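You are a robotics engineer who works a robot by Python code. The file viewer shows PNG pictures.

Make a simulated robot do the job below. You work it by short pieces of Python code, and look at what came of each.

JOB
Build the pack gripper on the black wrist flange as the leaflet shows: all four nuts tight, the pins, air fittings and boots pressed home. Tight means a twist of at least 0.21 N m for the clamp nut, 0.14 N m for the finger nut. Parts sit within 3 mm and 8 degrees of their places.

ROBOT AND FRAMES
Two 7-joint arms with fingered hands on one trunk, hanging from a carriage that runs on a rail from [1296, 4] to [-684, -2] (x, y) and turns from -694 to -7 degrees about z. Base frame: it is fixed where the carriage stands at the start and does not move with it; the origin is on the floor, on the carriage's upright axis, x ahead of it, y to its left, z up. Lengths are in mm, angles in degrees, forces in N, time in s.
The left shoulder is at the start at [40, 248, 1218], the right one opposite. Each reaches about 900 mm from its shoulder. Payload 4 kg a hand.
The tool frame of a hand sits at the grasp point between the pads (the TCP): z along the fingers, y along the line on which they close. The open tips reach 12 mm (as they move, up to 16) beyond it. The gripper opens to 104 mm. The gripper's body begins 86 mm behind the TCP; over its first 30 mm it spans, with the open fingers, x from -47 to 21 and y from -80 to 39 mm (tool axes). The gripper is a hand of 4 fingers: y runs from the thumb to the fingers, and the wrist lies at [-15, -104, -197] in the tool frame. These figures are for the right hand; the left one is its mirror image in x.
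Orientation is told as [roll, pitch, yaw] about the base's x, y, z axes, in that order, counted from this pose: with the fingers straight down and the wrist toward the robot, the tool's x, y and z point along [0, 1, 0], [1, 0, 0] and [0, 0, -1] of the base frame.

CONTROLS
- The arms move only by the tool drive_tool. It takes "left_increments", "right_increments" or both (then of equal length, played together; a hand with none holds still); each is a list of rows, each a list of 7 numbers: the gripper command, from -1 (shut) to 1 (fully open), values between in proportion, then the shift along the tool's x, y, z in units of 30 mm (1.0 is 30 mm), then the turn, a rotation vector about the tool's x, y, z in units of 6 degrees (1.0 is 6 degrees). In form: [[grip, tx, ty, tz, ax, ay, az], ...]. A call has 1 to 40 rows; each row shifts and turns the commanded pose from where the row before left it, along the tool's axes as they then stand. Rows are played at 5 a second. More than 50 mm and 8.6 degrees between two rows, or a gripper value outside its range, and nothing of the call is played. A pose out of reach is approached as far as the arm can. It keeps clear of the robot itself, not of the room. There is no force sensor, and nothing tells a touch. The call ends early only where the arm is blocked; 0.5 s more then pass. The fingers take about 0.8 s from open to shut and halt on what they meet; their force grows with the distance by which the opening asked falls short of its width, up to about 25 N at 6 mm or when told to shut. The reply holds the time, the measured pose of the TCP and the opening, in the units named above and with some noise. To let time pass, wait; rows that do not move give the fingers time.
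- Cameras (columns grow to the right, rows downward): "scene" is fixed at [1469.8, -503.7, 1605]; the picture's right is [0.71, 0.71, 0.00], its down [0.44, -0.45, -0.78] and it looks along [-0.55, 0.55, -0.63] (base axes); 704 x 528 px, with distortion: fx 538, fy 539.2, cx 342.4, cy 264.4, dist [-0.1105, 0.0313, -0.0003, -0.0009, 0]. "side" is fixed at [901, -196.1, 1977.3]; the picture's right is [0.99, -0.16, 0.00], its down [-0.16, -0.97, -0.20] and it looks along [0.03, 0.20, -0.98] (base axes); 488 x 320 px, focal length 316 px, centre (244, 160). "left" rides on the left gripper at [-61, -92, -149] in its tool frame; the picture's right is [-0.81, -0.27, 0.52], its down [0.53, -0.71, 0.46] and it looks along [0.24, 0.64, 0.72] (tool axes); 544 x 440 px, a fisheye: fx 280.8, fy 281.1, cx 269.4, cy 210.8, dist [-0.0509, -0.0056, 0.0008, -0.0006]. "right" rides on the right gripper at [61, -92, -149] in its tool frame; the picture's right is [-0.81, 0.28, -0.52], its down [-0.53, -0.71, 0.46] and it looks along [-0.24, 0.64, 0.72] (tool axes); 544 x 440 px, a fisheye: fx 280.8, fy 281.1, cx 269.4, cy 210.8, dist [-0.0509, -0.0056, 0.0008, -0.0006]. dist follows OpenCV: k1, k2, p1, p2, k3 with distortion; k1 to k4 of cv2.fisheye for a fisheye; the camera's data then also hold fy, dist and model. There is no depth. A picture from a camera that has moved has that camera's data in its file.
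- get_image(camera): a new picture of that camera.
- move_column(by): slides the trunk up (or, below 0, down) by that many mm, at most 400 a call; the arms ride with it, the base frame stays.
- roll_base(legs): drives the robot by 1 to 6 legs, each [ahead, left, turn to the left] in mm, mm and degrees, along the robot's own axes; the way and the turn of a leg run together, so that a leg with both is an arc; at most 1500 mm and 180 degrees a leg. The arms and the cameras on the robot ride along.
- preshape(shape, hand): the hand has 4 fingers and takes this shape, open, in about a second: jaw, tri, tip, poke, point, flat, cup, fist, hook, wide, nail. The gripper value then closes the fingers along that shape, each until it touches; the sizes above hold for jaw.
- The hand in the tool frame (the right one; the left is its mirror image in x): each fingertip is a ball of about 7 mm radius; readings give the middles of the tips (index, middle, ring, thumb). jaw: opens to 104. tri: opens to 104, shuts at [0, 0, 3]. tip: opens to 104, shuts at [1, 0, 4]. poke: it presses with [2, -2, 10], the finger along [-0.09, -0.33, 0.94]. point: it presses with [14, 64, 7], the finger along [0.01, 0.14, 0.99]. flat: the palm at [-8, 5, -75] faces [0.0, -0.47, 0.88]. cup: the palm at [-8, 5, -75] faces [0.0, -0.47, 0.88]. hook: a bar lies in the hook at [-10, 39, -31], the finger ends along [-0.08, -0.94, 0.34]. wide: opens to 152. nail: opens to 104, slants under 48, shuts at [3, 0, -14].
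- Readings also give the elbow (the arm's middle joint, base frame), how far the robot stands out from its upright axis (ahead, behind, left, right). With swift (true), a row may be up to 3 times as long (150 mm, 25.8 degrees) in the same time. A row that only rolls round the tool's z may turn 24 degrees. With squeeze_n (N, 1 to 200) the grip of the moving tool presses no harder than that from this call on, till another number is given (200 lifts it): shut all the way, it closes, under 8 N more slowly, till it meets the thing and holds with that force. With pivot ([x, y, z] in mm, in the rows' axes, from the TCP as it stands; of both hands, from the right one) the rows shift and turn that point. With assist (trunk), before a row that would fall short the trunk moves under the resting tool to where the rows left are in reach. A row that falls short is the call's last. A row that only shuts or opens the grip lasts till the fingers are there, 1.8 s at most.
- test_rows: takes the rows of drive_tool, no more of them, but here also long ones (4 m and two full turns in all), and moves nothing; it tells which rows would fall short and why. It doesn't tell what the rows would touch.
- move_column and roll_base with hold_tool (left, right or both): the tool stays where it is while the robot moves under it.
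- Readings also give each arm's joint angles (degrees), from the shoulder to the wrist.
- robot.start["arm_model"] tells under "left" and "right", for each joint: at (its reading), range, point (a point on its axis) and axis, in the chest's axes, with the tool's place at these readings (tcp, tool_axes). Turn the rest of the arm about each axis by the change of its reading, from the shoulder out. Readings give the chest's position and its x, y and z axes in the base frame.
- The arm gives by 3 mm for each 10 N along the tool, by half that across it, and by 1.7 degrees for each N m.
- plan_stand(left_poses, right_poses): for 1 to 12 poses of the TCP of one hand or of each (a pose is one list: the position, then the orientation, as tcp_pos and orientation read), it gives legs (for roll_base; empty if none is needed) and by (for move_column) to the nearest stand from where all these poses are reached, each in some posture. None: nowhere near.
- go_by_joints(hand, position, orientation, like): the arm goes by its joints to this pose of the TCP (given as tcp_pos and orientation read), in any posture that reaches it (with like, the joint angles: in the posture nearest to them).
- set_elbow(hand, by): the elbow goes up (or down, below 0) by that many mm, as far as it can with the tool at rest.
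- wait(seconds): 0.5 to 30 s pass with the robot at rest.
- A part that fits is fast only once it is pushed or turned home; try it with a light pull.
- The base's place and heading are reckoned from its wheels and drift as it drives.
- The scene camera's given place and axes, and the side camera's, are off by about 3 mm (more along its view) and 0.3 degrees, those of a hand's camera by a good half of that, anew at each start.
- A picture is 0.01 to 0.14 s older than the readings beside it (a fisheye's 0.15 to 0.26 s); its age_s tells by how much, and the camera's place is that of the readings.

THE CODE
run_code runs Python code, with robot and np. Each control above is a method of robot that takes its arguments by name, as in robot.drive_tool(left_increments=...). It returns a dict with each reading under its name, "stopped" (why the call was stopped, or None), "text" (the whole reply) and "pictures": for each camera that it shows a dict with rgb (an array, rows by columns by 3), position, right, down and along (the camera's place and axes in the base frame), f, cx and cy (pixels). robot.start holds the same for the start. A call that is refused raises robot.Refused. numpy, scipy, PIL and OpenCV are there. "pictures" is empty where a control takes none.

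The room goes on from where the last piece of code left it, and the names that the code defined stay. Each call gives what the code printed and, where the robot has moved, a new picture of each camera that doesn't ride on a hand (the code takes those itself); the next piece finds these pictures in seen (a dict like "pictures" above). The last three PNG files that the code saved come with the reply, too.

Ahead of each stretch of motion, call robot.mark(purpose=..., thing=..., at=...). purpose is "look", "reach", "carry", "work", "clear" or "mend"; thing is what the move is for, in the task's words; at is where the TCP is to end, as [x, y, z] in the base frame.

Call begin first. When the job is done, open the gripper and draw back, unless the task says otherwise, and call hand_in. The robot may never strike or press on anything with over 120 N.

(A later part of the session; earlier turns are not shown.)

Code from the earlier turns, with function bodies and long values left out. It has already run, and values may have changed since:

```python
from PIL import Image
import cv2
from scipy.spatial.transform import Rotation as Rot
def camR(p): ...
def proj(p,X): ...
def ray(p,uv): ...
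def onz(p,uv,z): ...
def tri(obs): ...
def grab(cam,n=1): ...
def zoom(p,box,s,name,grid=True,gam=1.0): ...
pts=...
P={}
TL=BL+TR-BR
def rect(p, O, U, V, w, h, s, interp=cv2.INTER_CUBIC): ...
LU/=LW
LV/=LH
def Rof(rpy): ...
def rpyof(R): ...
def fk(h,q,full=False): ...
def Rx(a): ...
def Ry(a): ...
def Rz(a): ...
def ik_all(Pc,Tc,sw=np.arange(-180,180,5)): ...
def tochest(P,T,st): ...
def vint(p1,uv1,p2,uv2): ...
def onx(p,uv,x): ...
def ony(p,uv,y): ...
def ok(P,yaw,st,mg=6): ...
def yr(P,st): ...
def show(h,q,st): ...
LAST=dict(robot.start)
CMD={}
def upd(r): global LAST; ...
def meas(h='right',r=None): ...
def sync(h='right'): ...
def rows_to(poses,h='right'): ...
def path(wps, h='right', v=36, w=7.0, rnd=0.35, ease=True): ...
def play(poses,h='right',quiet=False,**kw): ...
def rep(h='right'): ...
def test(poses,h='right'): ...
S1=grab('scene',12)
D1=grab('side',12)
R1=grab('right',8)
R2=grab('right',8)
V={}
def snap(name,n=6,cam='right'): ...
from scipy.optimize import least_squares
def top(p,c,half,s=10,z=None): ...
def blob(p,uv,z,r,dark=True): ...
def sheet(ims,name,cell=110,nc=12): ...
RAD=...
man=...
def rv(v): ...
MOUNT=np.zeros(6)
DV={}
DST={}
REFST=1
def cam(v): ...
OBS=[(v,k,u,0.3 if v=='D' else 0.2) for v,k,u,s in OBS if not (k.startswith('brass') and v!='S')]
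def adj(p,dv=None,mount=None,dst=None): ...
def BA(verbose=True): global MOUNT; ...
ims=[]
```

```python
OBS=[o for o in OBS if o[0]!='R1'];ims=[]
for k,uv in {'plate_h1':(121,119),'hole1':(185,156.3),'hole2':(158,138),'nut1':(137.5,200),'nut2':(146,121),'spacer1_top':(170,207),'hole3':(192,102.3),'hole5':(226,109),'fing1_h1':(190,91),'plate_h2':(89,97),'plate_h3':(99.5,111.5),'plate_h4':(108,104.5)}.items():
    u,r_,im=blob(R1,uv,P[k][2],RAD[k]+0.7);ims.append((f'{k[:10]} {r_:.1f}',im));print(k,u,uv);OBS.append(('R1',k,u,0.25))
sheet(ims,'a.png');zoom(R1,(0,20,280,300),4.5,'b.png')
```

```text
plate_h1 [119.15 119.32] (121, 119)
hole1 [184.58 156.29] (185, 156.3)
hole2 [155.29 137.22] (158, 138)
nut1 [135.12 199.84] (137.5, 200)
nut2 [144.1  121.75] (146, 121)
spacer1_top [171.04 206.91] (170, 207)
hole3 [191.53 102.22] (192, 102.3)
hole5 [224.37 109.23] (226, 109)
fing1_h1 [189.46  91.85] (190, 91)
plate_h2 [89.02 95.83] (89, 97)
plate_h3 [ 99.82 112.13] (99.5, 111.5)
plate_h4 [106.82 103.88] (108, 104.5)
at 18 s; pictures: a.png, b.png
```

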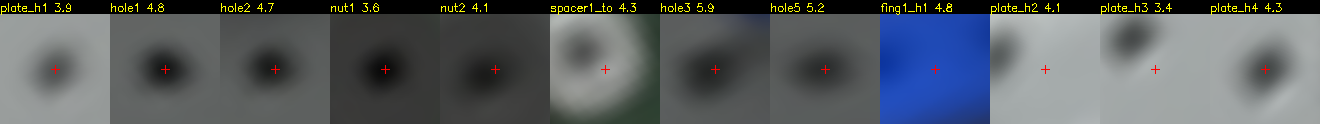

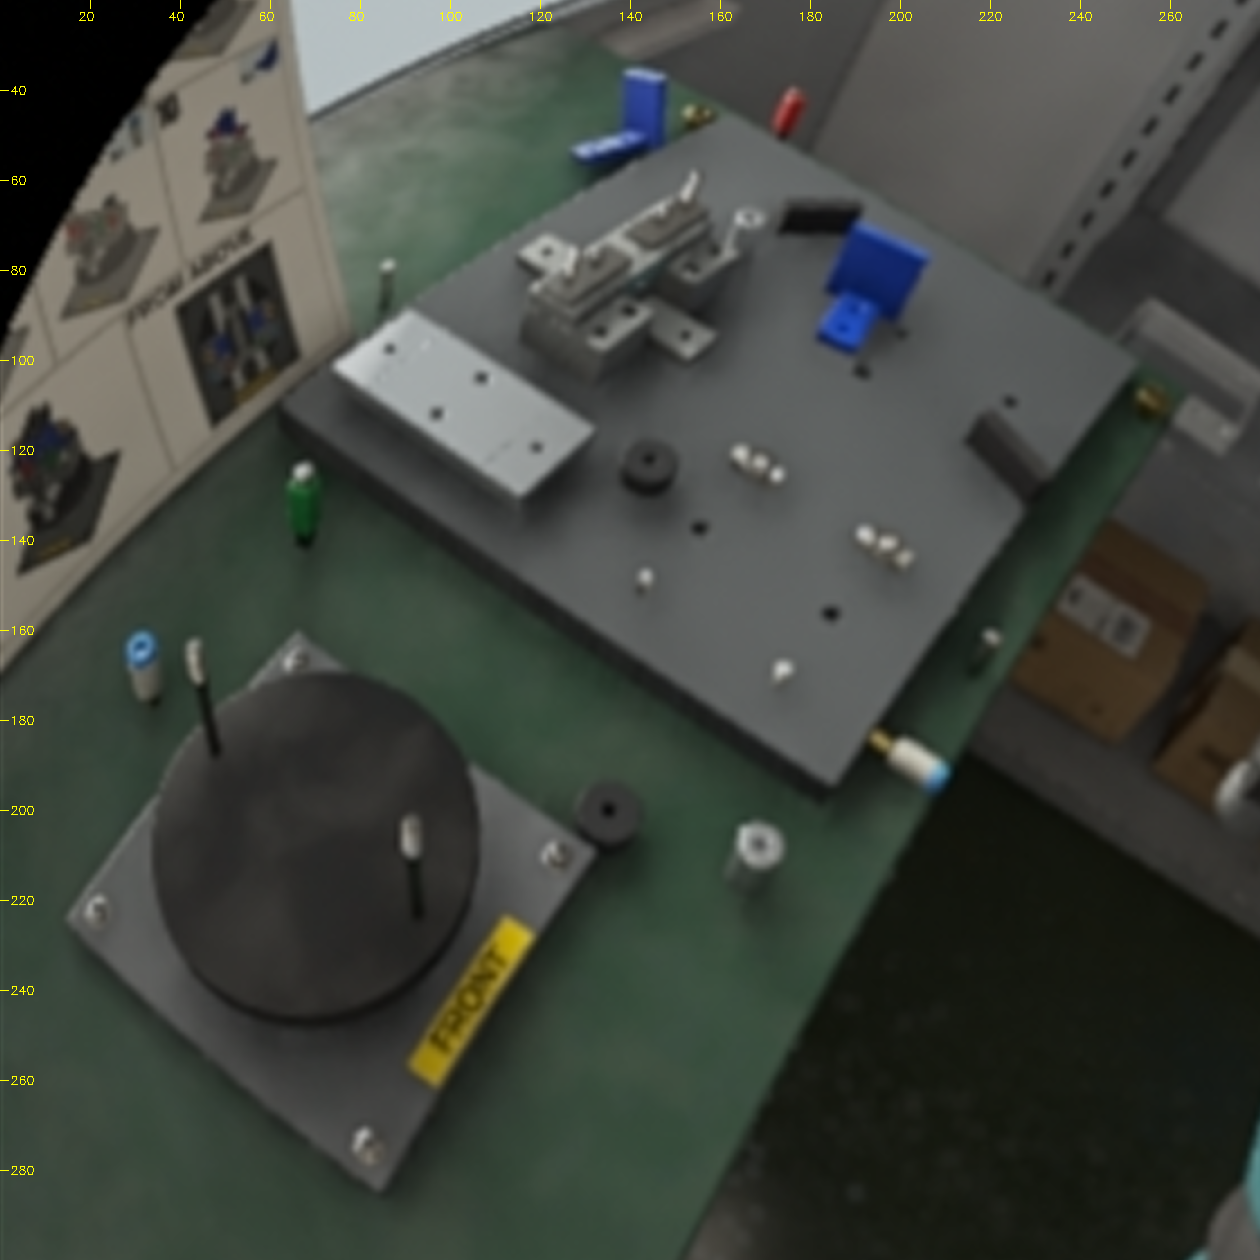

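```python
OBS=[o for o in OBS if not(o[0]=='R1' and o[1] in('spacer1_top','fing1_h1','plate_h2','plate_h3','hole3'))];ims=[]
for k,uv in {'spacer1_top':(168.6,207.7),'fing1_h1':(187.4,92.6),'plate_h2':(86.6,97.4),'plate_h3':(97,111.7),'hole3':(191.6,102.3),'body_tabF':(152.3,94.5),'body_tabB':(121.7,75.8),'body_h1':(133.6,93.4),'spacer2_top':(166.3,68.3)}.items():
    u,r_,im=blob(R1,uv,P[k][2],RAD[k]+0.7);ims.append((f'{k[:10]} {r_:.1f}',im));print(k,u,uv);OBS.append(('R1',k,u if np.abs(u-uv).max()<0.5 else np.array(uv),0.3))
sheet(ims,'a.png')
for k in BA(): print(k,P[k])
def draw(p,box,s,name,curves=(),marks=(),gam=1.0):
    im=zoom(p,box,s,name,gam=gam);o=np.array(box[:2])
    for c in curves:
        col=(255,60,60)
        if isinstance(c,tuple): c,col=c
        uv=(proj(p,c)-o)*s
        for a in uv: cv2.circle(im,(int(round(a[0]*16)),int(round(a[1]*16))),10,col,-1,cv2.LINE_AA,4)
    for m in marks:
        a=(proj(p,m)[0]-o)*s;cv2.drawMarker(im,(int(round(a[0])),int(round(a[1]))),(0,255,255),0,10)
    Image.fromarray(im).save(name);return im
def circ(c,r,n=48,ax=(0,0,1)):
    ax=np.array(ax,float);ax/=np.linalg.norm(ax);u=np.cross(ax,[0.01,1,0.02]);u/=np.linalg.norm(u);w=np.cross(ax,u);t=np.linspace(0,2*np.pi,n,endpoint=False)[:,None]
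    return np.array(c)+r*(np.cos(t)*u+np.sin(t)*w)
def balls(p):
    out=[]
    for t in np.array(p['tips'])[[0,1,3]]:
        c=p['tcp']+p['R']@t;out.append(circ(c,7,36,c-p['position']))
    return out
p=cam('R3');draw(p,(200,180,330,340),7,'b.png',balls(p)+[(b,(0,255,0)) for b in [x for x in balls(V['R3'])][:0]],gam=0.7)
p=V['R3'];draw(p,(200,180,330,340),7,'c.png',balls(p),gam=0.7);
```

```text
spacer1_top [168.58 207.56] (168.6, 207.7)
fing1_h1 [187.13  92.73] (187.4, 92.6)
plate_h2 [86.62 97.51] (86.6, 97.4)
plate_h3 [ 96.92 111.82] (97, 111.7)
hole3 [191.53 102.23] (191.6, 102.3)
body_tabF [152.1   94.31] (152.3, 94.5)
body_tabB [121.5   75.94] (121.7, 75.8)
body_h1 [132.23  92.93] (133.6, 93.4)
spacer2_top [166.61  67.95] (166.3, 68.3)
mount [ 2.95 -0.92  4.1  -0.13  0.28 -0.34] stands {0: array([-0.15,  1.3 ,  0.33])} cost 78.84405283601092
D [ 2.11 -2.91  4.19 -0.18 -0.27  0.04] n 20 rms 0.19 worst body_h1 0.63
R1 [-0.14  0.07  0.07  0.06  0.03 -0.01] n 16 rms 0.21 worst body_h1 0.63
R2 [ 0.39 -0.99 -0.3  -0.11 -0.11 -0.25] n 14 rms 0.2 worst plate_h4 0.45
R3 [-0.39  0.99  0.14 -0.03 -0.    0.28] n 15 rms 0.1 worst body_h3 0.27
S [12.2  -4.26  5.5   0.09 -0.23  0.11] n 20 rms 0.15 worst body_h3 0.7
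plate_h2 [874.57 217.74 891.26]
plate_h4 [891.05 165.54 891.03]
body_tabF [1001.83  114.39  881.26]
body_tabB [1000.61  219.49  881.25]
body_h1 [949.9  138.39 899.32]
body_h2 [974.07 139.19 899.05]
body_h3 [1028.58  140.27  897.47]
body_h4 [1052.87  140.17  899.29]
spacer2_top [1094.48  145.08  901.67]
fing1_h1 [1078.37   56.39  881.24]
fing2_h1 [1124.3   291.6   867.71]
fing2_h2 [1145.09  283.67  869.79]
hole3 [1063.69   31.22  873.93]
hole4 [1114.1    31.97  874.06]
nut2 [908.53  68.   889.65]
plate_h3 [858.39 164.82 891.3 ]
plate_h1 [875.51 112.6  890.94]
spacer1_top [779.1  -81.73 882.96]
hole1 [906.12 -46.33 873.58]
hole2 [904.98  29.57 873.13]
hole5 [1114.97  -44.03  874.01]
nut1 [760.29 -22.78 871.46]
at 18 s; pictures: a.png, b.png, c.png
```

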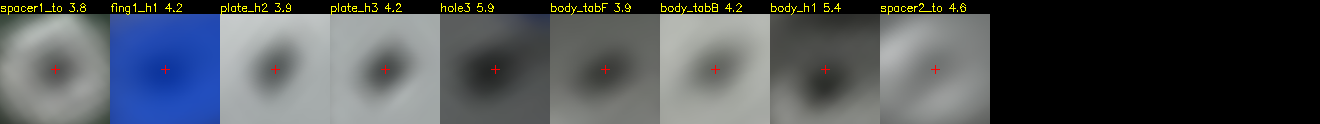

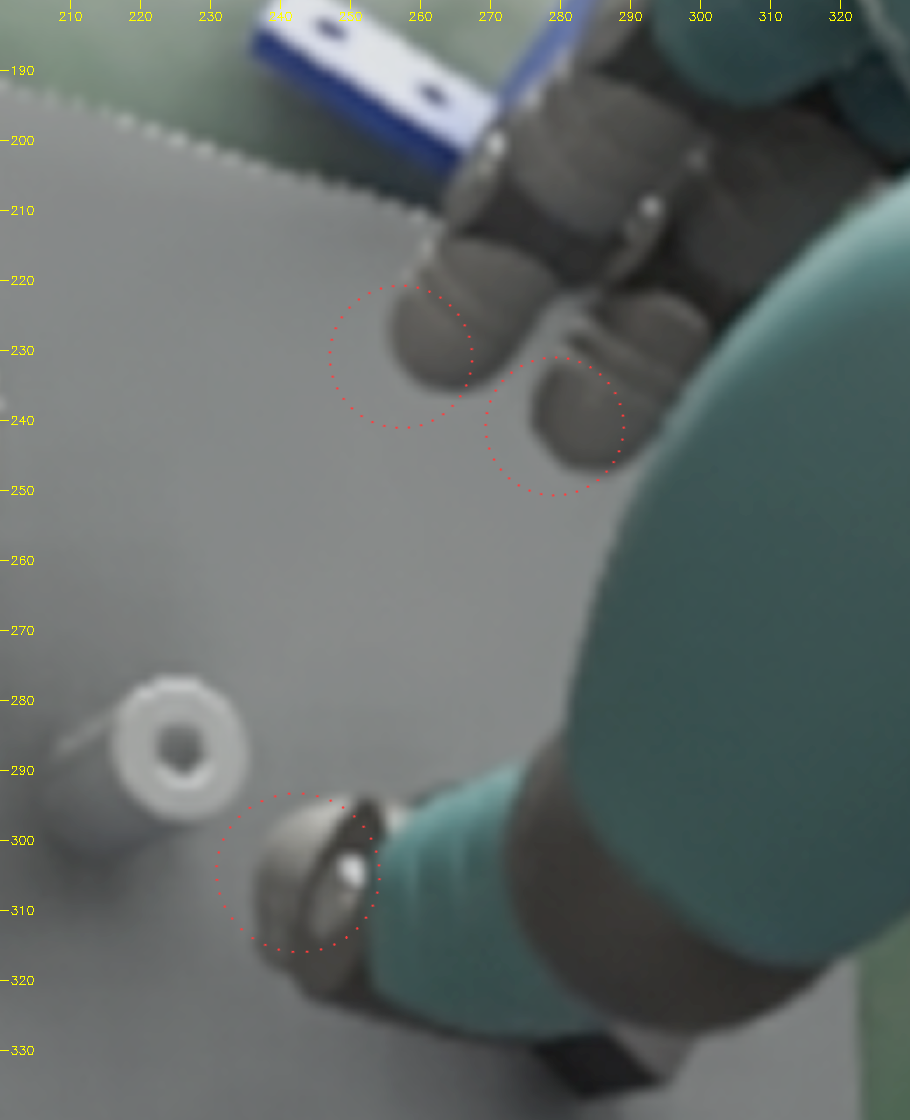

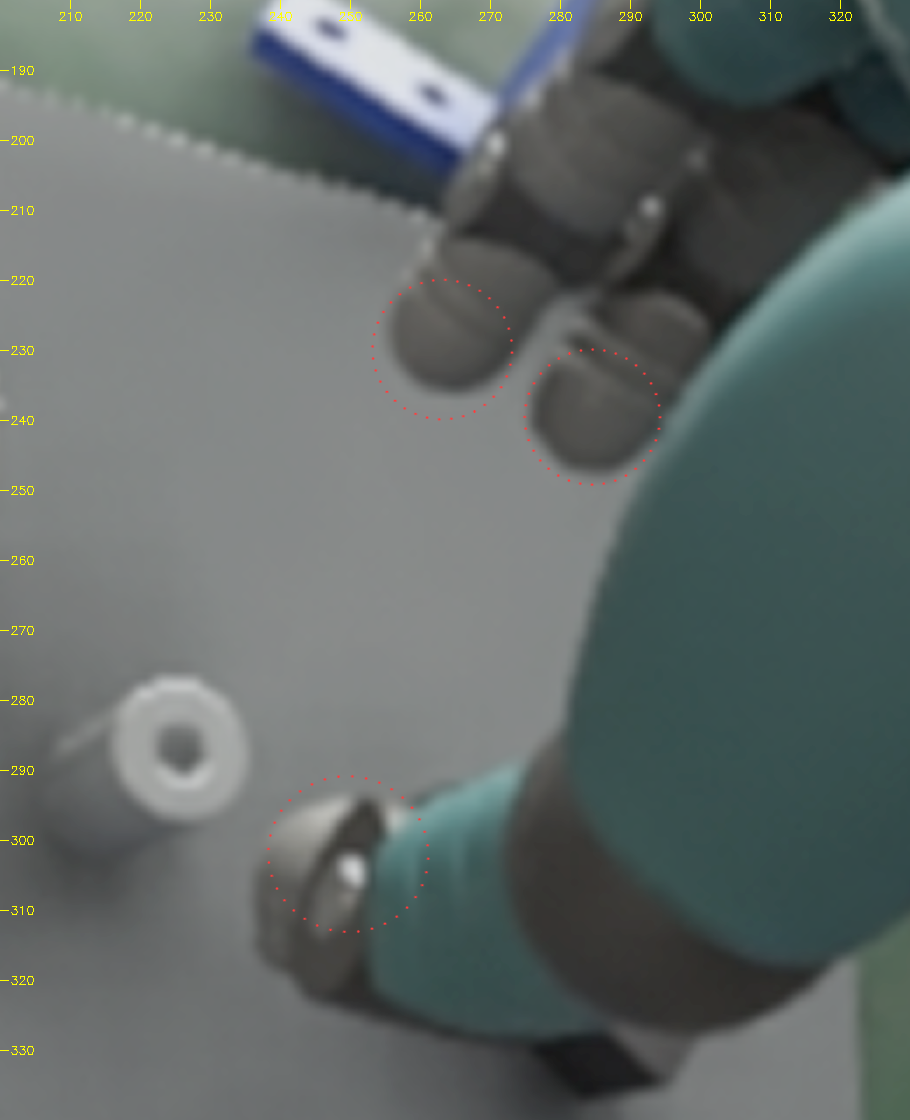

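```python
for v in ('R1','R2','R3'):
    p=V[v];print(v,p['R'].T@(p['position']-p['tcp']),(p['R'].T@camR(p).T).T.ravel().round(4).tolist())
p0=robot.start['pictures']['right'];Rs=Rof(robot.start['right_orientation']);print(Rs.T@(p0['position']-robot.start['right_tcp_pos']),(Rs.T@camR(p0).T).T.ravel().round(4).tolist())
for i in range(4):
    r=robot.get_image(camera='right');p=r['pictures']['right'];print(p['position'],p['along'].round(4).tolist(),p['age_s'])
print(V['R3']['position'],V['R3']['along'].round(4).tolist())
Pc,Tc=fk('right',LAST['right_joint angles']);Rc=np.array(LAST['chest axes']).T
print(Rc@Pc+LAST['chest position'],rpyof(Rc@Tc))
```

```text
R1 [  61.86  -92.8  -148.89] [-0.8098, 0.2749, -0.5182, -0.5333, -0.7129, 0.4552, -0.2444, 0.6451, 0.724]
R2 [  60.31  -91.39 -149.51] [-0.8101, 0.2754, -0.5176, -0.5332, -0.7131, 0.455, -0.2438, 0.6446, 0.7246]
R3 [  60.03  -91.   -147.54] [-0.8114, 0.2737, -0.5164, -0.5316, -0.7129, 0.4574, -0.243, 0.6457, 0.7239]
[  61.26  -92.   -148.29] [-0.8088, 0.2748, -0.52, -0.5342, -0.7131, 0.4541, -0.2461, 0.645, 0.7235]
[1000.6   72.2 1123.8] [0.4337, 0.5331, -0.7264] 0.226
[1000.6   72.2 1123.8] [0.4337, 0.5331, -0.7264] 0.226
[1000.6   72.2 1123.8] [0.4337, 0.5331, -0.7264] 0.226
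[1000.6   72.2 1123.8] [0.4337, 0.5331, -0.7264] 0.226
[1000.6   72.2 1123.8] [0.4337, 0.5331, -0.7264]
[1084.91  137.88  974.82] [-0.06  0.29 71.83]
at 18 s; pictures: none, as the robot has not moved
```

```python
MC=np.array([61.1,-92.0,-148.7]);MR=np.array([[-0.8098,0.2749,-0.5183],[-0.5333,-0.7130,0.4552],[-0.2444,0.6450,0.7240]]).T
u_,_,vt=np.linalg.svd(MR);MR=u_@vt
def settool(p):
    p['R']=camR(p).T@MR.T;u_,_,vt=np.linalg.svd(p['R']);p['R']=u_@vt;p['tcp']=p['position']-p['R']@MC
for v in('R1','R2','R3'): settool(V[v]);print(V[v]['tcp'],rpyof(V[v]['R']))
ZG=[['hole1','hole2','hole3','hole4','hole5'],['plate_h1','plate_h2','plate_h3','plate_h4'],['body_tabF','body_tabB'],['body_h1','body_h2','body_h3','body_h4'],['fing2_h1','fing2_h2']]
TIPS=[(np.array([8.7,25.3,3.3]),(264.3,227.2)),(np.array([-9.0,27.7,2.6]),(284.7,238.6))]
def tipres(m):
    p=dict(V['R3']);p['position']=MC+MR@m[:3];p['right'],p['down'],p['along']=(MR@rv(m[3:])).T
    return np.concatenate([(proj(p,t)[0]-uv)/0.8 for t,uv in TIPS])
DIST=[]
def BA(verbose=True,sp=1.5,sr=0.25):
    global MOUNT
    cnt={}
    for v,k,u,s in OBS: cnt[k]=cnt.get(k,0)+1
    names=[k for k in cnt if cnt[k]>1];O=[o for o in OBS if o[1] in names];views=sorted({o[0] for o in O})
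    sts=sorted({V[v]['stand'] for v in views}-{REFST})
    x0=np.concatenate([MOUNT]+[DV.get(v,np.zeros(6)) for v in views]+[DST.get(s,np.zeros(3)) for s in sts]+[P[k] for k in names])
    nv=len(views);ns=len(sts);idx={k:i for i,k in enumerate(names)}
    byv={v:([idx[o[1]] for o in O if o[0]==v],np.array([o[2] for o in O if o[0]==v]),np.array([o[3] for o in O if o[0]==v])) for v in views}
    zg=[[idx[k] for k in g if k in idx] for g in ZG];zg=[g for g in zg if len(g)>1]
    def un(x): return x[:6],x[6:6+6*nv].reshape(-1,6),x[6+6*nv:6+6*nv+3*ns].reshape(-1,3),x[6+6*nv+3*ns:].reshape(-1,3)
    def f(x):
        m,dv,ds,X=un(x);r=[];pr=[m/np.array([1.3,1.3,1.3,.15,.15,.15]),(ds/np.array([15,15,1.])).ravel(),tipres(m)]
        for g in zg: pr.append((X[g,2]-X[g,2].mean())/0.1)
        for i,v in enumerate(views):
            p=V[v];hand='tcp' in p
            d=ds[sts.index(p['stand'])] if p['stand'] in sts else np.zeros(3)
            c=adj(p,dv[i],m,d);ii,uu,ss=byv[v]
            e=((proj(c,X[ii])-uu)/ss[:,None]).ravel();r.append(e/(1+(e/2.5)**2)**0.25)
            pr.append(dv[i]/(np.array([sp]*3+[sr]*3) if hand else np.array([3.5,3.5,3.5,.3,.3,.3])))
        return np.concatenate(r+pr)
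    s=least_squares(f,x0);m,dv,ds,X=un(s.x);MOUNT=m.copy()
    for i,v in enumerate(views): DV[v]=dv[i].copy()
    for i,t in enumerate(sts): DST[t]=ds[i].copy()
    for k in names: P[k]=X[idx[k]].copy()
    if verbose:
        print('mount',MOUNT,'stands',DST,'cost',round(s.cost,1),'tips',tipres(m)*0.8)
        for v in views:
            ii,uu,ss=byv[v];e=proj(cam(v),X[ii])-uu;print(v,DV[v],'n',len(ii),'rms',np.sqrt((e**2).mean()).round(2),'worst',names[ii[np.abs(e).max(1).argmax()]],np.abs(e).max().round(2))
    return names
OBS=[o for o in OBS if not(o[0] in('D','R1') and o[1].startswith('body_h'))]
for k in BA(): print(k,P[k])
print(cam('R3')['tcp'],rpyof(cam('R3')['R']))
```

```text
[ 613.01 -171.13 1158.3 ] [ 0.1 -0.   0. ]
[1082.83  237.58 1158.81] [-0.06  0.04 37.31]
[1087.36  139.83  974.78] [-0.05  0.23 71.76]
mount [-0.22  0.8   1.16 -0.14  0.03 -0.11] stands {0: array([ 2.11, -3.04,  0.41])} cost 35.7 tips [-0.59  0.94  0.32 -0.73]
D [-0.05 -0.46  0.92 -0.07  0.01 -0.05] n 16 rms 0.13 worst plate_h3 0.37
R1 [-0.51 -0.01  0.37  0.1   0.15 -0.06] n 15 rms 0.12 worst fing1_h1 0.22
R2 [ 1.39 -3.55 -1.73 -0.23 -0.19 -0.34] n 14 rms 0.18 worst body_h3 0.51
R3 [-1.41  3.58  0.79 -0.17 -0.1   0.37] n 15 rms 0.11 worst body_h3 0.42
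S [ 2.92  0.38  2.17  0.13 -0.09  0.02] n 20 rms 0.08 worst plate_h3 0.24
plate_h2 [869.99 215.93 893.56]
plate_h4 [886.35 164.03 893.55]
body_tabF [996.21 113.32 883.34]
body_tabB [995.06 217.54 883.36]
body_h1 [944.55 137.28 900.77]
body_h2 [968.66 138.01 900.77]
body_h3 [1022.69  138.77  900.75]
body_h4 [1046.96  138.99  900.78]
spacer2_top [1088.19  143.76  903.35]
fing1_h1 [1072.26   55.71  882.78]
fing2_h1 [1117.07  288.16  870.79]
fing2_h2 [1138.47  281.2   870.83]
hole3 [1057.68   30.66  875.4 ]
hole4 [1107.75   31.44  875.4 ]
nut2 [903.47  67.2  891.75]
plate_h3 [854.02 163.65 893.56]
plate_h1 [870.74 111.33 893.55]
spacer1_top [774.44 -81.78 885.14]
hole1 [900.78 -46.54 875.4 ]
hole2 [899.83  28.86 875.39]
hole5 [1108.62  -44.31  875.39]
nut1 [755.8  -23.12 873.91]
[1085.95  143.41  975.56] [-0.19  0.36 72.13]
at 18 s; pictures: none, as the robot has not moved
```

```python
def snap(name,n=6,camn='right'):
    p=grab(camn,n);settool(p);p['stand']=STAND;p['cmd']=[np.array(CMD['right'][0]),CMD['right'][1].copy()];p['tips']=LAST['right_fingertips'];V[name]=p;return p
STAND=1
r=upd(robot.wait(seconds=0.5));rep()
p=snap('R4');print(p['tcp'],rpyof(p['R']),p['age_s'])
for v,k,u,s in [o for o in OBS if o[0]=='R3']:
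    u2,_,_=blob(p,u,P[k][2],RAD[k]);u1,_,_=blob(V['R3'],u,P[k][2],RAD[k]);print(k,u2-u1)
```

```text
t 19.0 tcp [1086.1  139.2  976.3] rpy [-0.2, 0.4, 71.8] err [ 1.1 -0.8  1.3] [-0.44 -0.07 -0.2 ] w 41.1 q [19.7, 33.9, -36.5, 74.1, 53.8, -40.3, -22.8]
[1087.17  140.12  975.03] [-0.04  0.26 71.72] 0.235
plate_h2 [-0.24 -1.39]
plate_h4 [-0.46 -1.38]
body_tabF [-0.23 -0.76]
body_tabB [ 0.   -1.29]
body_h1 [-0.36 -1.37]
body_h2 [-0.43 -0.87]
body_h3 [ 0.04 -1.09]
body_h4 [ 0.2  -0.67]
spacer2_top [ 0.75 -0.92]
fing1_h1 [ 0.2 -0.4]
fing1_h2 [ 0.51 -0.27]
fing2_h1 [ 0.32 -1.22]
fing2_h2 [ 0.73 -1.04]
hole3 [ 0.16 -0.15]
hole4 [ 0.52 -0.09]
nut2 [-0.72 -0.75]
at 19 s; pictures: scene, side
```

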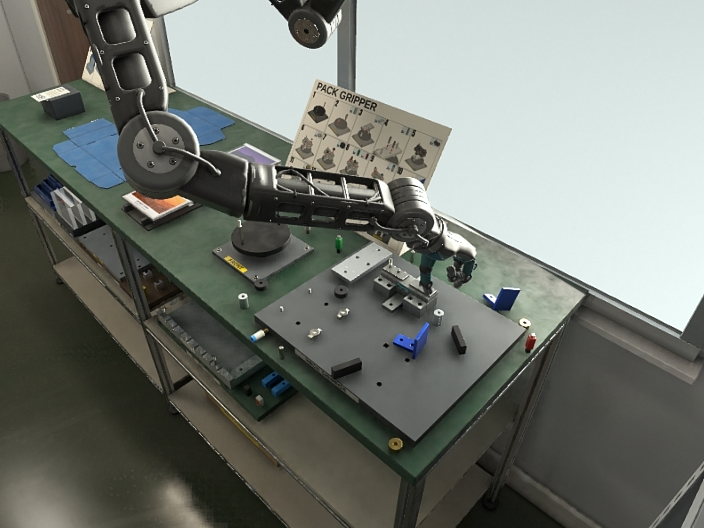

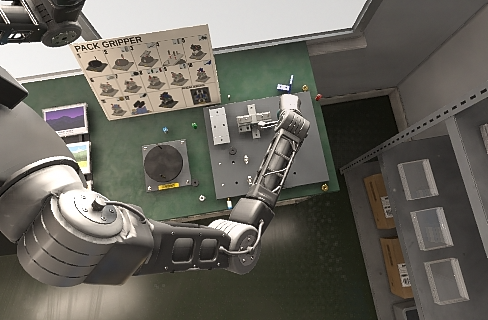

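```python
for v,k,u,s in [o for o in OBS if o[0]=='R3']:
    u2,_,_=blob(V['R4'],u,P[k][2],RAD[k]);u2,_,_=blob(V['R4'],u2,P[k][2],RAD[k]);OBS.append(('R4',k,u2,0.15))
OBS=[o for o in OBS if o[0]!='R3']
V['R2']['loose']=4
import inspect
def BA(verbose=True,sp=0.4,sr=0.06):
    global MOUNT
    cnt={}
    for v,k,u,s in OBS: cnt[k]=cnt.get(k,0)+1
    names=[k for k in cnt if cnt[k]>1];O=[o for o in OBS if o[1] in names];views=sorted({o[0] for o in O})
    sts=sorted({V[v]['stand'] for v in views}-{REFST})
    x0=np.concatenate([MOUNT]+[DV.get(v,np.zeros(6)) for v in views]+[DST.get(s,np.zeros(3)) for s in sts]+[P[k] for k in names])
    nv=len(views);ns=len(sts);idx={k:i for i,k in enumerate(names)}
    byv={v:([idx[o[1]] for o in O if o[0]==v],np.array([o[2] for o in O if o[0]==v]),np.array([o[3] for o in O if o[0]==v])) for v in views}
    zg=[[idx[k] for k in g if k in idx] for g in ZG];zg=[g for g in zg if len(g)>1]
    def un(x): return x[:6],x[6:6+6*nv].reshape(-1,6),x[6+6*nv:6+6*nv+3*ns].reshape(-1,3),x[6+6*nv+3*ns:].reshape(-1,3)
    def f(x):
        m,dv,ds,X=un(x);r=[];pr=[m/np.array([1.3,1.3,1.6,.15,.15,.15]),(ds/np.array([15,15,1.])).ravel(),tipres(m)]
        for g in zg: pr.append((X[g,2]-X[g,2].mean())/0.1)
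        for i,v in enumerate(views):
            p=V[v];hand='tcp' in p
            d=ds[sts.index(p['stand'])] if p['stand'] in sts else np.zeros(3)
            c=adj(p,dv[i],m,d);ii,uu,ss=byv[v]
            e=((proj(c,X[ii])-uu)/ss[:,None]).ravel();r.append(e/(1+(e/2.5)**2)**0.25)
            pr.append(dv[i]/(np.array([sp]*3+[sr]*3)*p.get('loose',1) if hand else np.array([3.5,3.5,3.5,.3,.3,.3])))
        return np.concatenate(r+pr)
    s=least_squares(f,x0);m,dv,ds,X=un(s.x);MOUNT=m.copy()
    for i,v in enumerate(views): DV[v]=dv[i].copy()
    for i,t in enumerate(sts): DST[t]=ds[i].copy()
    for k in names: P[k]=X[idx[k]].copy()
    if verbose:
        print('mount',MOUNT,'stands',DST,'cost',round(s.cost,1),'tips',tipres(m)*0.8)
        for v in views:
            ii,uu,ss=byv[v];e=proj(cam(v),X[ii])-uu;print(v,DV[v],'n',len(ii),'rms',np.sqrt((e**2).mean()).round(2),'worst',names[ii[np.abs(e).max(1).argmax()]],np.abs(e).max().round(2))
    return names
V['R2']['loose']=12
for k in BA(): print(k,P[k])
c=P['spacer2_top'];p=cam('R4')
draw(p,(190,260,270,330),12,'a.png',[circ(c,9),circ(c,3.1,20),circ(c-[0,0,26],9)],gam=0.8);
Image.fromarray(np.hstack([top(p,[995,165,P['body_h1'][2]],80,6),top(cam('R2'),[995,165,P['body_h1'][2]],80,6)])).save('b.png')
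Image.fromarray(rect(p,TL+LU*270+LV*110,LU,LV,150,190,6)).save('c.png')
```

```text
mount [-0.16  0.6   0.55 -0.19  0.   -0.05] stands {0: array([ 2.9 , -1.78, -0.09])} cost 30.0 tips [-0.5   0.93  0.35 -0.79]
D [-0.34 -0.13 -0.33 -0.08  0.06 -0.03] n 16 rms 0.13 worst plate_h3 0.33
R1 [ 0.   -0.03  0.1   0.02  0.01 -0.01] n 15 rms 0.14 worst plate_h2 0.28
R2 [ 4.12 -7.93 -1.3  -0.11 -0.04 -0.8 ] n 14 rms 0.21 worst body_h3 0.59
R4 [-0.03  0.06 -0.1  -0.03 -0.03  0.01] n 15 rms 0.07 worst body_h3 0.19
S [ 0.33  2.15  0.87  0.16 -0.03  0.07] n 20 rms 0.09 worst plate_h3 0.26
plate_h2 [871.39 214.14 896.46]
plate_h3 [855.08 162.12 896.45]
plate_h4 [887.31 162.3  896.44]
body_tabF [996.32 110.78 886.27]
body_tabB [995.97 214.66 886.3 ]
body_h1 [945.15 135.2  903.62]
body_h3 [1022.94  135.79  903.59]
body_h4 [1047.11  135.75  903.62]
spacer2_top [1088.24  140.37  906.22]
fing1_h1 [1071.43   53.07  885.46]
fing2_h1 [1117.65  283.62  874.13]
fing2_h2 [1139.26  276.74  874.18]
hole3 [1056.78   28.25  878.15]
hole4 [1106.6    28.55  878.14]
plate_h1 [871.3  109.93 896.44]
body_h2 [969.12 135.38 903.62]
spacer1_top [773.76 -81.37 887.84]
hole1 [899.94 -47.37 878.15]
hole2 [899.59  27.69 878.14]
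hole5 [1107.01  -46.94  878.14]
nut1 [755.7  -22.85 876.77]
nut2 [903.68  65.67 894.5 ]
at 19 s; pictures: a.png, b.png, c.png
```

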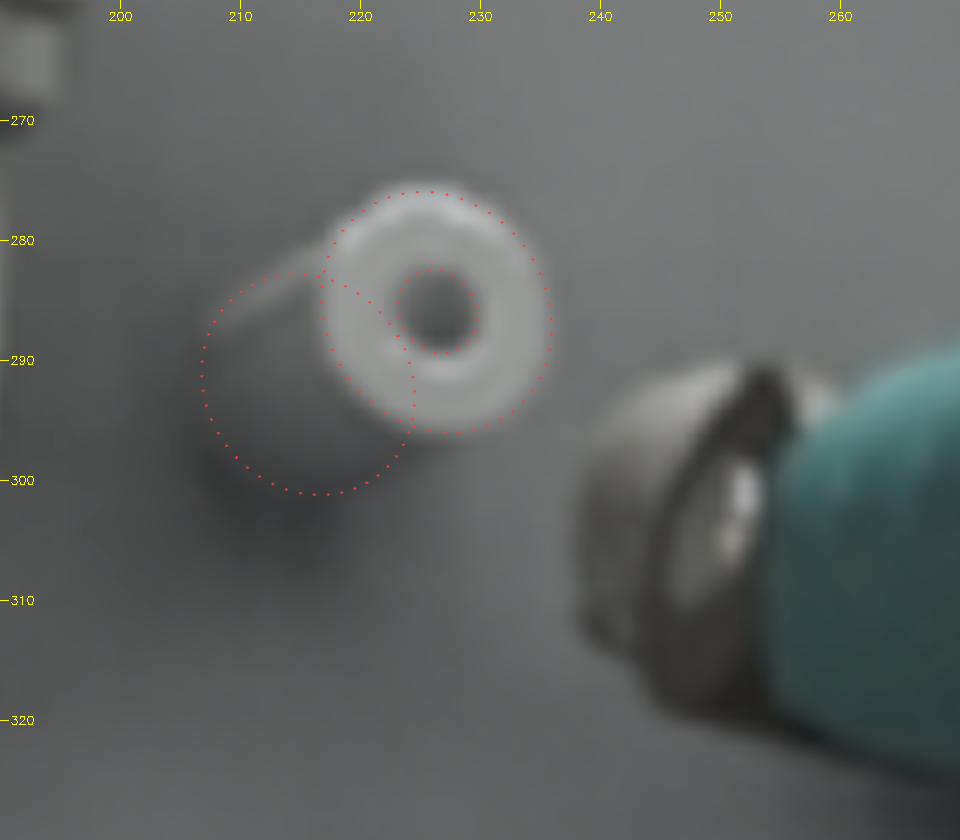

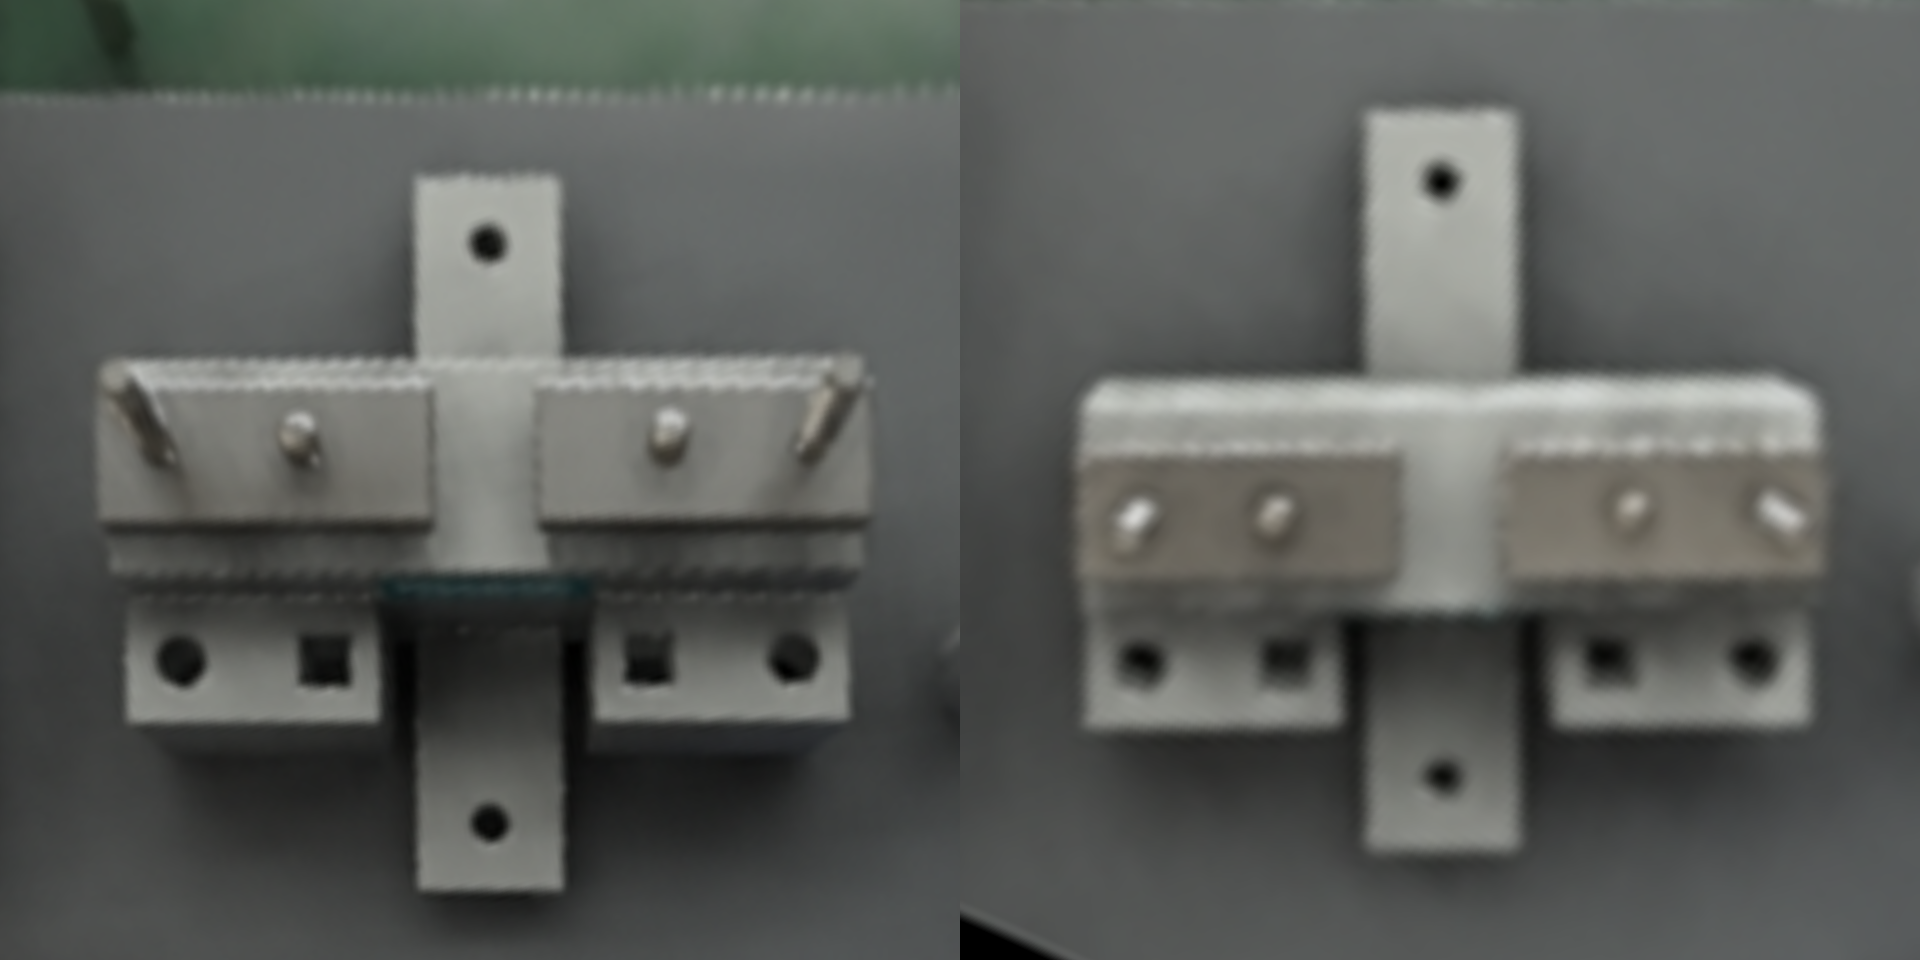

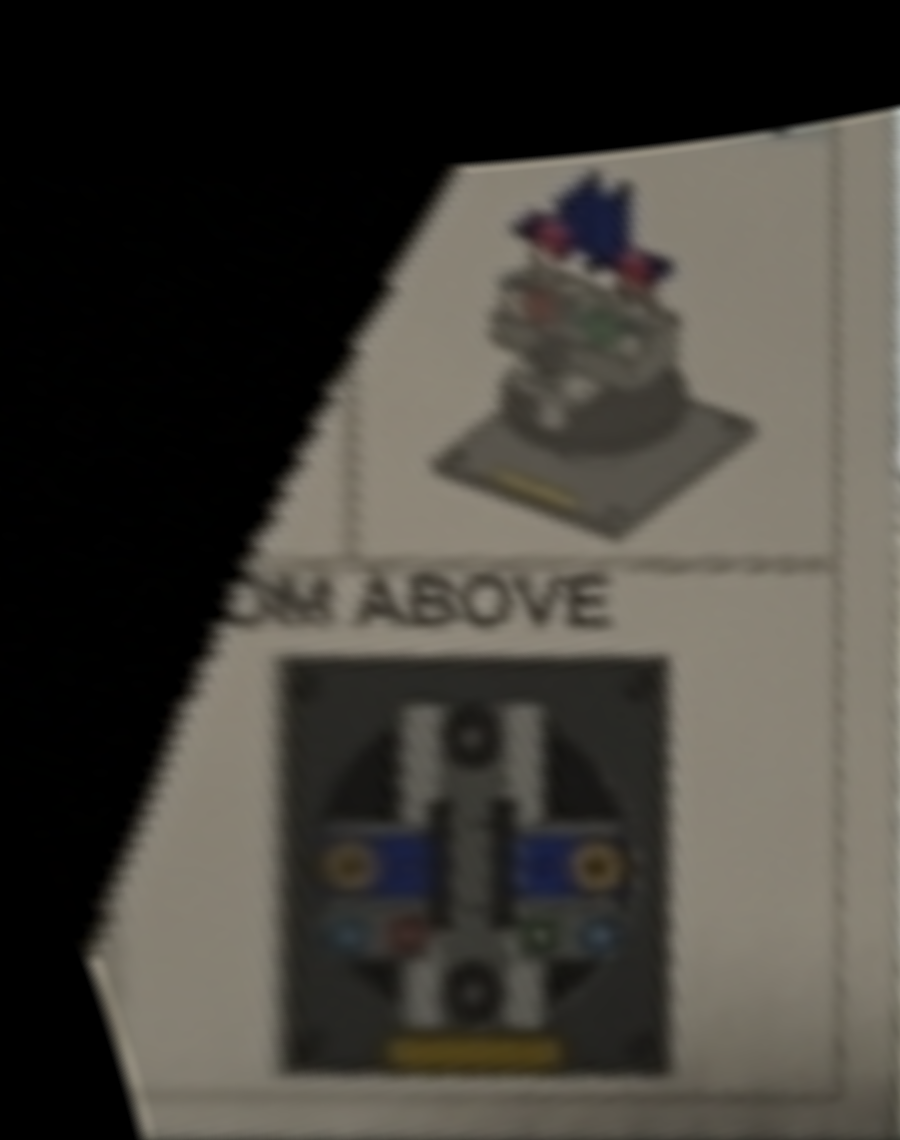

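```python
def now():
    p=robot.get_image(camera='right')['pictures']['right'];p=dict(p);settool(p);return p['tcp'],p['R']
def resync():
    p,R=now();CMD['right']=[p,R,CMD['right'][2]]
def rep(h='right'):
    p,R=now();print('t',LAST['clock'],'tcp',p,'rpy',rpyof(R),'err',p-CMD[h][0],np.degrees(Rot.from_matrix(R@CMD[h][1].T).as_rotvec()),'w',LAST[h+'_grip_width'],'q',LAST[h+'_joint angles'],'Lelb',LAST['left_elbow'],'chest z',LAST['chest position'][2]);print('  tips',LAST['right_fingertips'])
def settle(t=0.5): return upd(robot.wait(seconds=t))
def go(wps,check=True,quiet=False,kw={},**k):
    ps=path(wps,**k)
    if check:
        t=robot.test_rows(right_increments=rows_to(ps[:40]))['text']
        if not t.startswith('every'): print(t);raise RuntimeError('unreachable')
    r=play(ps,quiet=quiet,**kw)
    if r['stopped']: resync();raise RuntimeError('stopped')
    return r
def grip(g,n=1,**kw):
    p,R,_=CMD['right'];return play([(p,R,g)]*n,quiet=True,**kw)
def gw(w): return w/52.0-1
resync()
R=Rof([0,0,72]);c=P['spacer2_top'].copy();T=np.array([c[0],c[1],900])-R@[0,0.6,0]
robot.mark(purpose='reach',thing='spacer',at=list(T))
go([(T+[0,0,30],R,-0.25),(T,R,-0.25)],v=24);settle();rep()
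p=snap('g1');p=cam('g1');draw(p,(200,200,330,330),7,'a.png',[circ(c,9),circ(c,3.1,20)]+balls(p),gam=0.8);
```

```text
t 20.4 tcp [1087.12  138.77  901.15] rpy [-0.18 -0.22 72.36] err [-0.93 -1.03  1.15] [ 0.16 -0.24  0.36] w 38.5 q [22.3, 26.1, -38.1, 55.3, 63.2, -31.5, -39.7] Lelb [519.5, 365.5, 1287.3] chest z 1539.9
  tips [[9.0, 26.3, 3.9], [-8.8, 27.3, 3.8], [-24.9, -7.0, -56.5], [0.6, -27.4, 2.9]]
t 20.9 tcp [1087.63  138.7   901.71] rpy [-0.27 -0.07 72.28] err [-0.42 -1.1   1.71] [-0.01 -0.28  0.28] w 38.5 q [22.4, 26.1, -38.1, 55.2, 63.2, -31.6, -39.8] Lelb [517.8, 365.2, 1286.8] chest z 1539.9
  tips [[9.0, 26.3, 3.9], [-8.8, 27.3, 3.8], [-24.9, -7.0, -56.5], [0.6, -27.4, 2.9]]
at 21 s; pictures: scene, side, a.png
```

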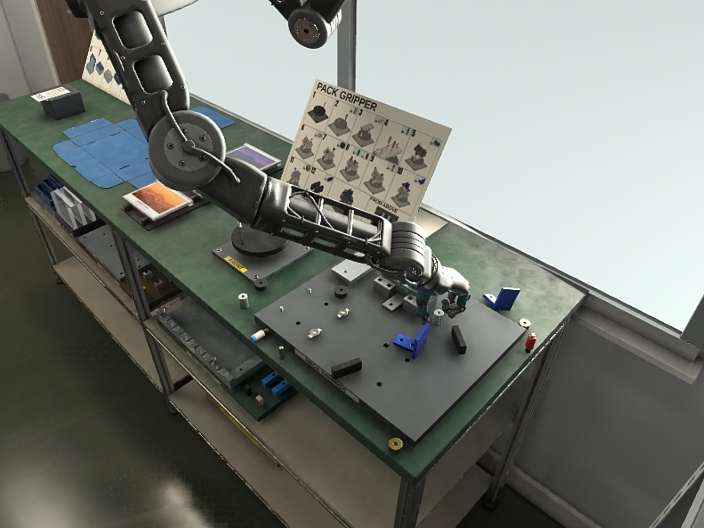

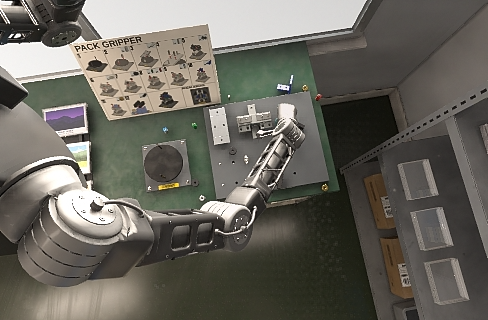

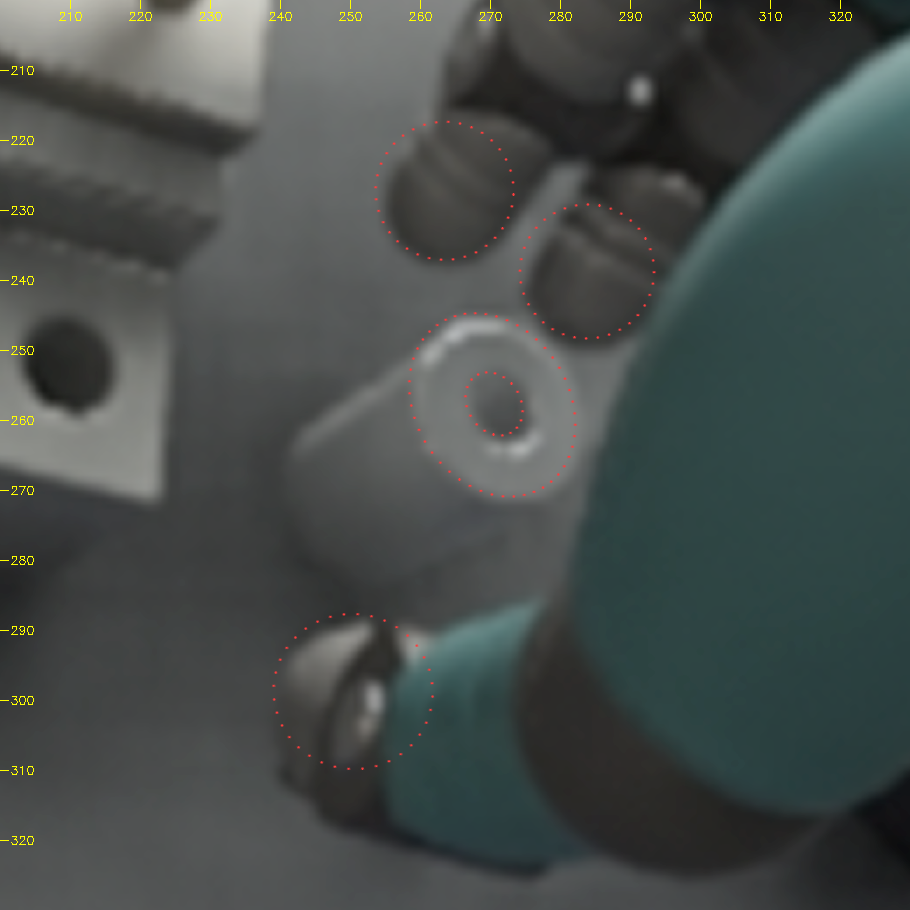

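```python
def addobs(v,names,sig=0.15,show='b.png',tol=2.0):
    ims=[];p=cam(v)
    global OBS
    OBS=[o for o in OBS if not(o[0]==v and o[1] in names)]
    for k in names:
        u0=proj(p,P[k])[0]
        if not(3<u0[0]<p['rgb'].shape[1]-3 and 3<u0[1]<p['rgb'].shape[0]-3): continue
        u,r_,im=blob(p,u0,P[k][2],RAD[k]);u,r_,im=blob(p,u,P[k][2],RAD[k])
        good=np.abs(u-u0).max()<tol
        ims.append((f'{k[:10]} {r_:.1f} {"" if good else "X"}',im));print(k,(u-u0).round(2),end='; ')
        if good: OBS.append((v,k,u,sig))
    print()
    if show: sheet(ims,show)
addobs('g1',['body_tabF','body_tabB','body_h1','body_h4','body_h3','spacer2_top','plate_h1','plate_h4','plate_h2','fing2_h1','fing1_h1'])
r=grip(-1,1,squeeze_n=10);print(r['right_grip_width'],r['right_fingertips'])
robot.mark(purpose='carry',thing='spacer',at=[662,109,1000])
p0,R0_,g=CMD['right'];go([(p0+[0,0,25],R0_,-1)],v=12);settle();rep()
p=snap('g2');p=cam('g2');draw(p,(200,200,330,330),7,'a.png',balls(p),gam=0.8);
```

```text
body_tabF [-0.57  1.29]; body_tabB [-0.17 -0.45]; body_h1 [-1.56  0.43]; body_h4 [1.01 1.4 ]; body_h3 [0.05 1.32]; spacer2_top [1.13 0.54]; plate_h4 [-1.08 -0.05]; plate_h2 [-0.82 -0.49]; fing2_h1 [0.14 0.98]; fing1_h1 [1.03 2.26]; 
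9.6 [[9.3, 11.6, 3.7], [-8.5, 12.9, 3.9], [-24.9, -6.7, -57.9], [0.6, -11.8, 3.5]]
t 23.7 tcp [1086.54  137.83  926.27] rpy [-0.21 -0.09 72.24] err [-1.51 -1.97  1.27] [ 0.02 -0.22  0.24] w 9.5 q [20.9, 29.2, -37.7, 62.7, 59.1, -34.3, -33.0] Lelb [517.8, 365.2, 1286.8] chest z 1539.9
  tips [[9.1, 11.2, 3.9], [-8.5, 12.9, 3.9], [-25.1, -5.2, -64.4], [0.6, -11.8, 3.5]]
t 24.2 tcp [1086.74  138.    926.4 ] rpy [-0.2  -0.12 72.23] err [-1.31 -1.8   1.4 ] [ 0.05 -0.22  0.23] w 9.5 q [20.9, 29.2, -37.7, 62.6, 59.1, -34.3, -33.0] Lelb [520.4, 364.6, 1285.8] chest z 1539.9
  tips [[9.1, 11.2, 3.9], [-8.5, 12.9, 3.9], [-25.1, -5.2, -64.4], [0.6, -11.8, 3.5]]
at 24 s; pictures: scene, side, b.png, a.png
```

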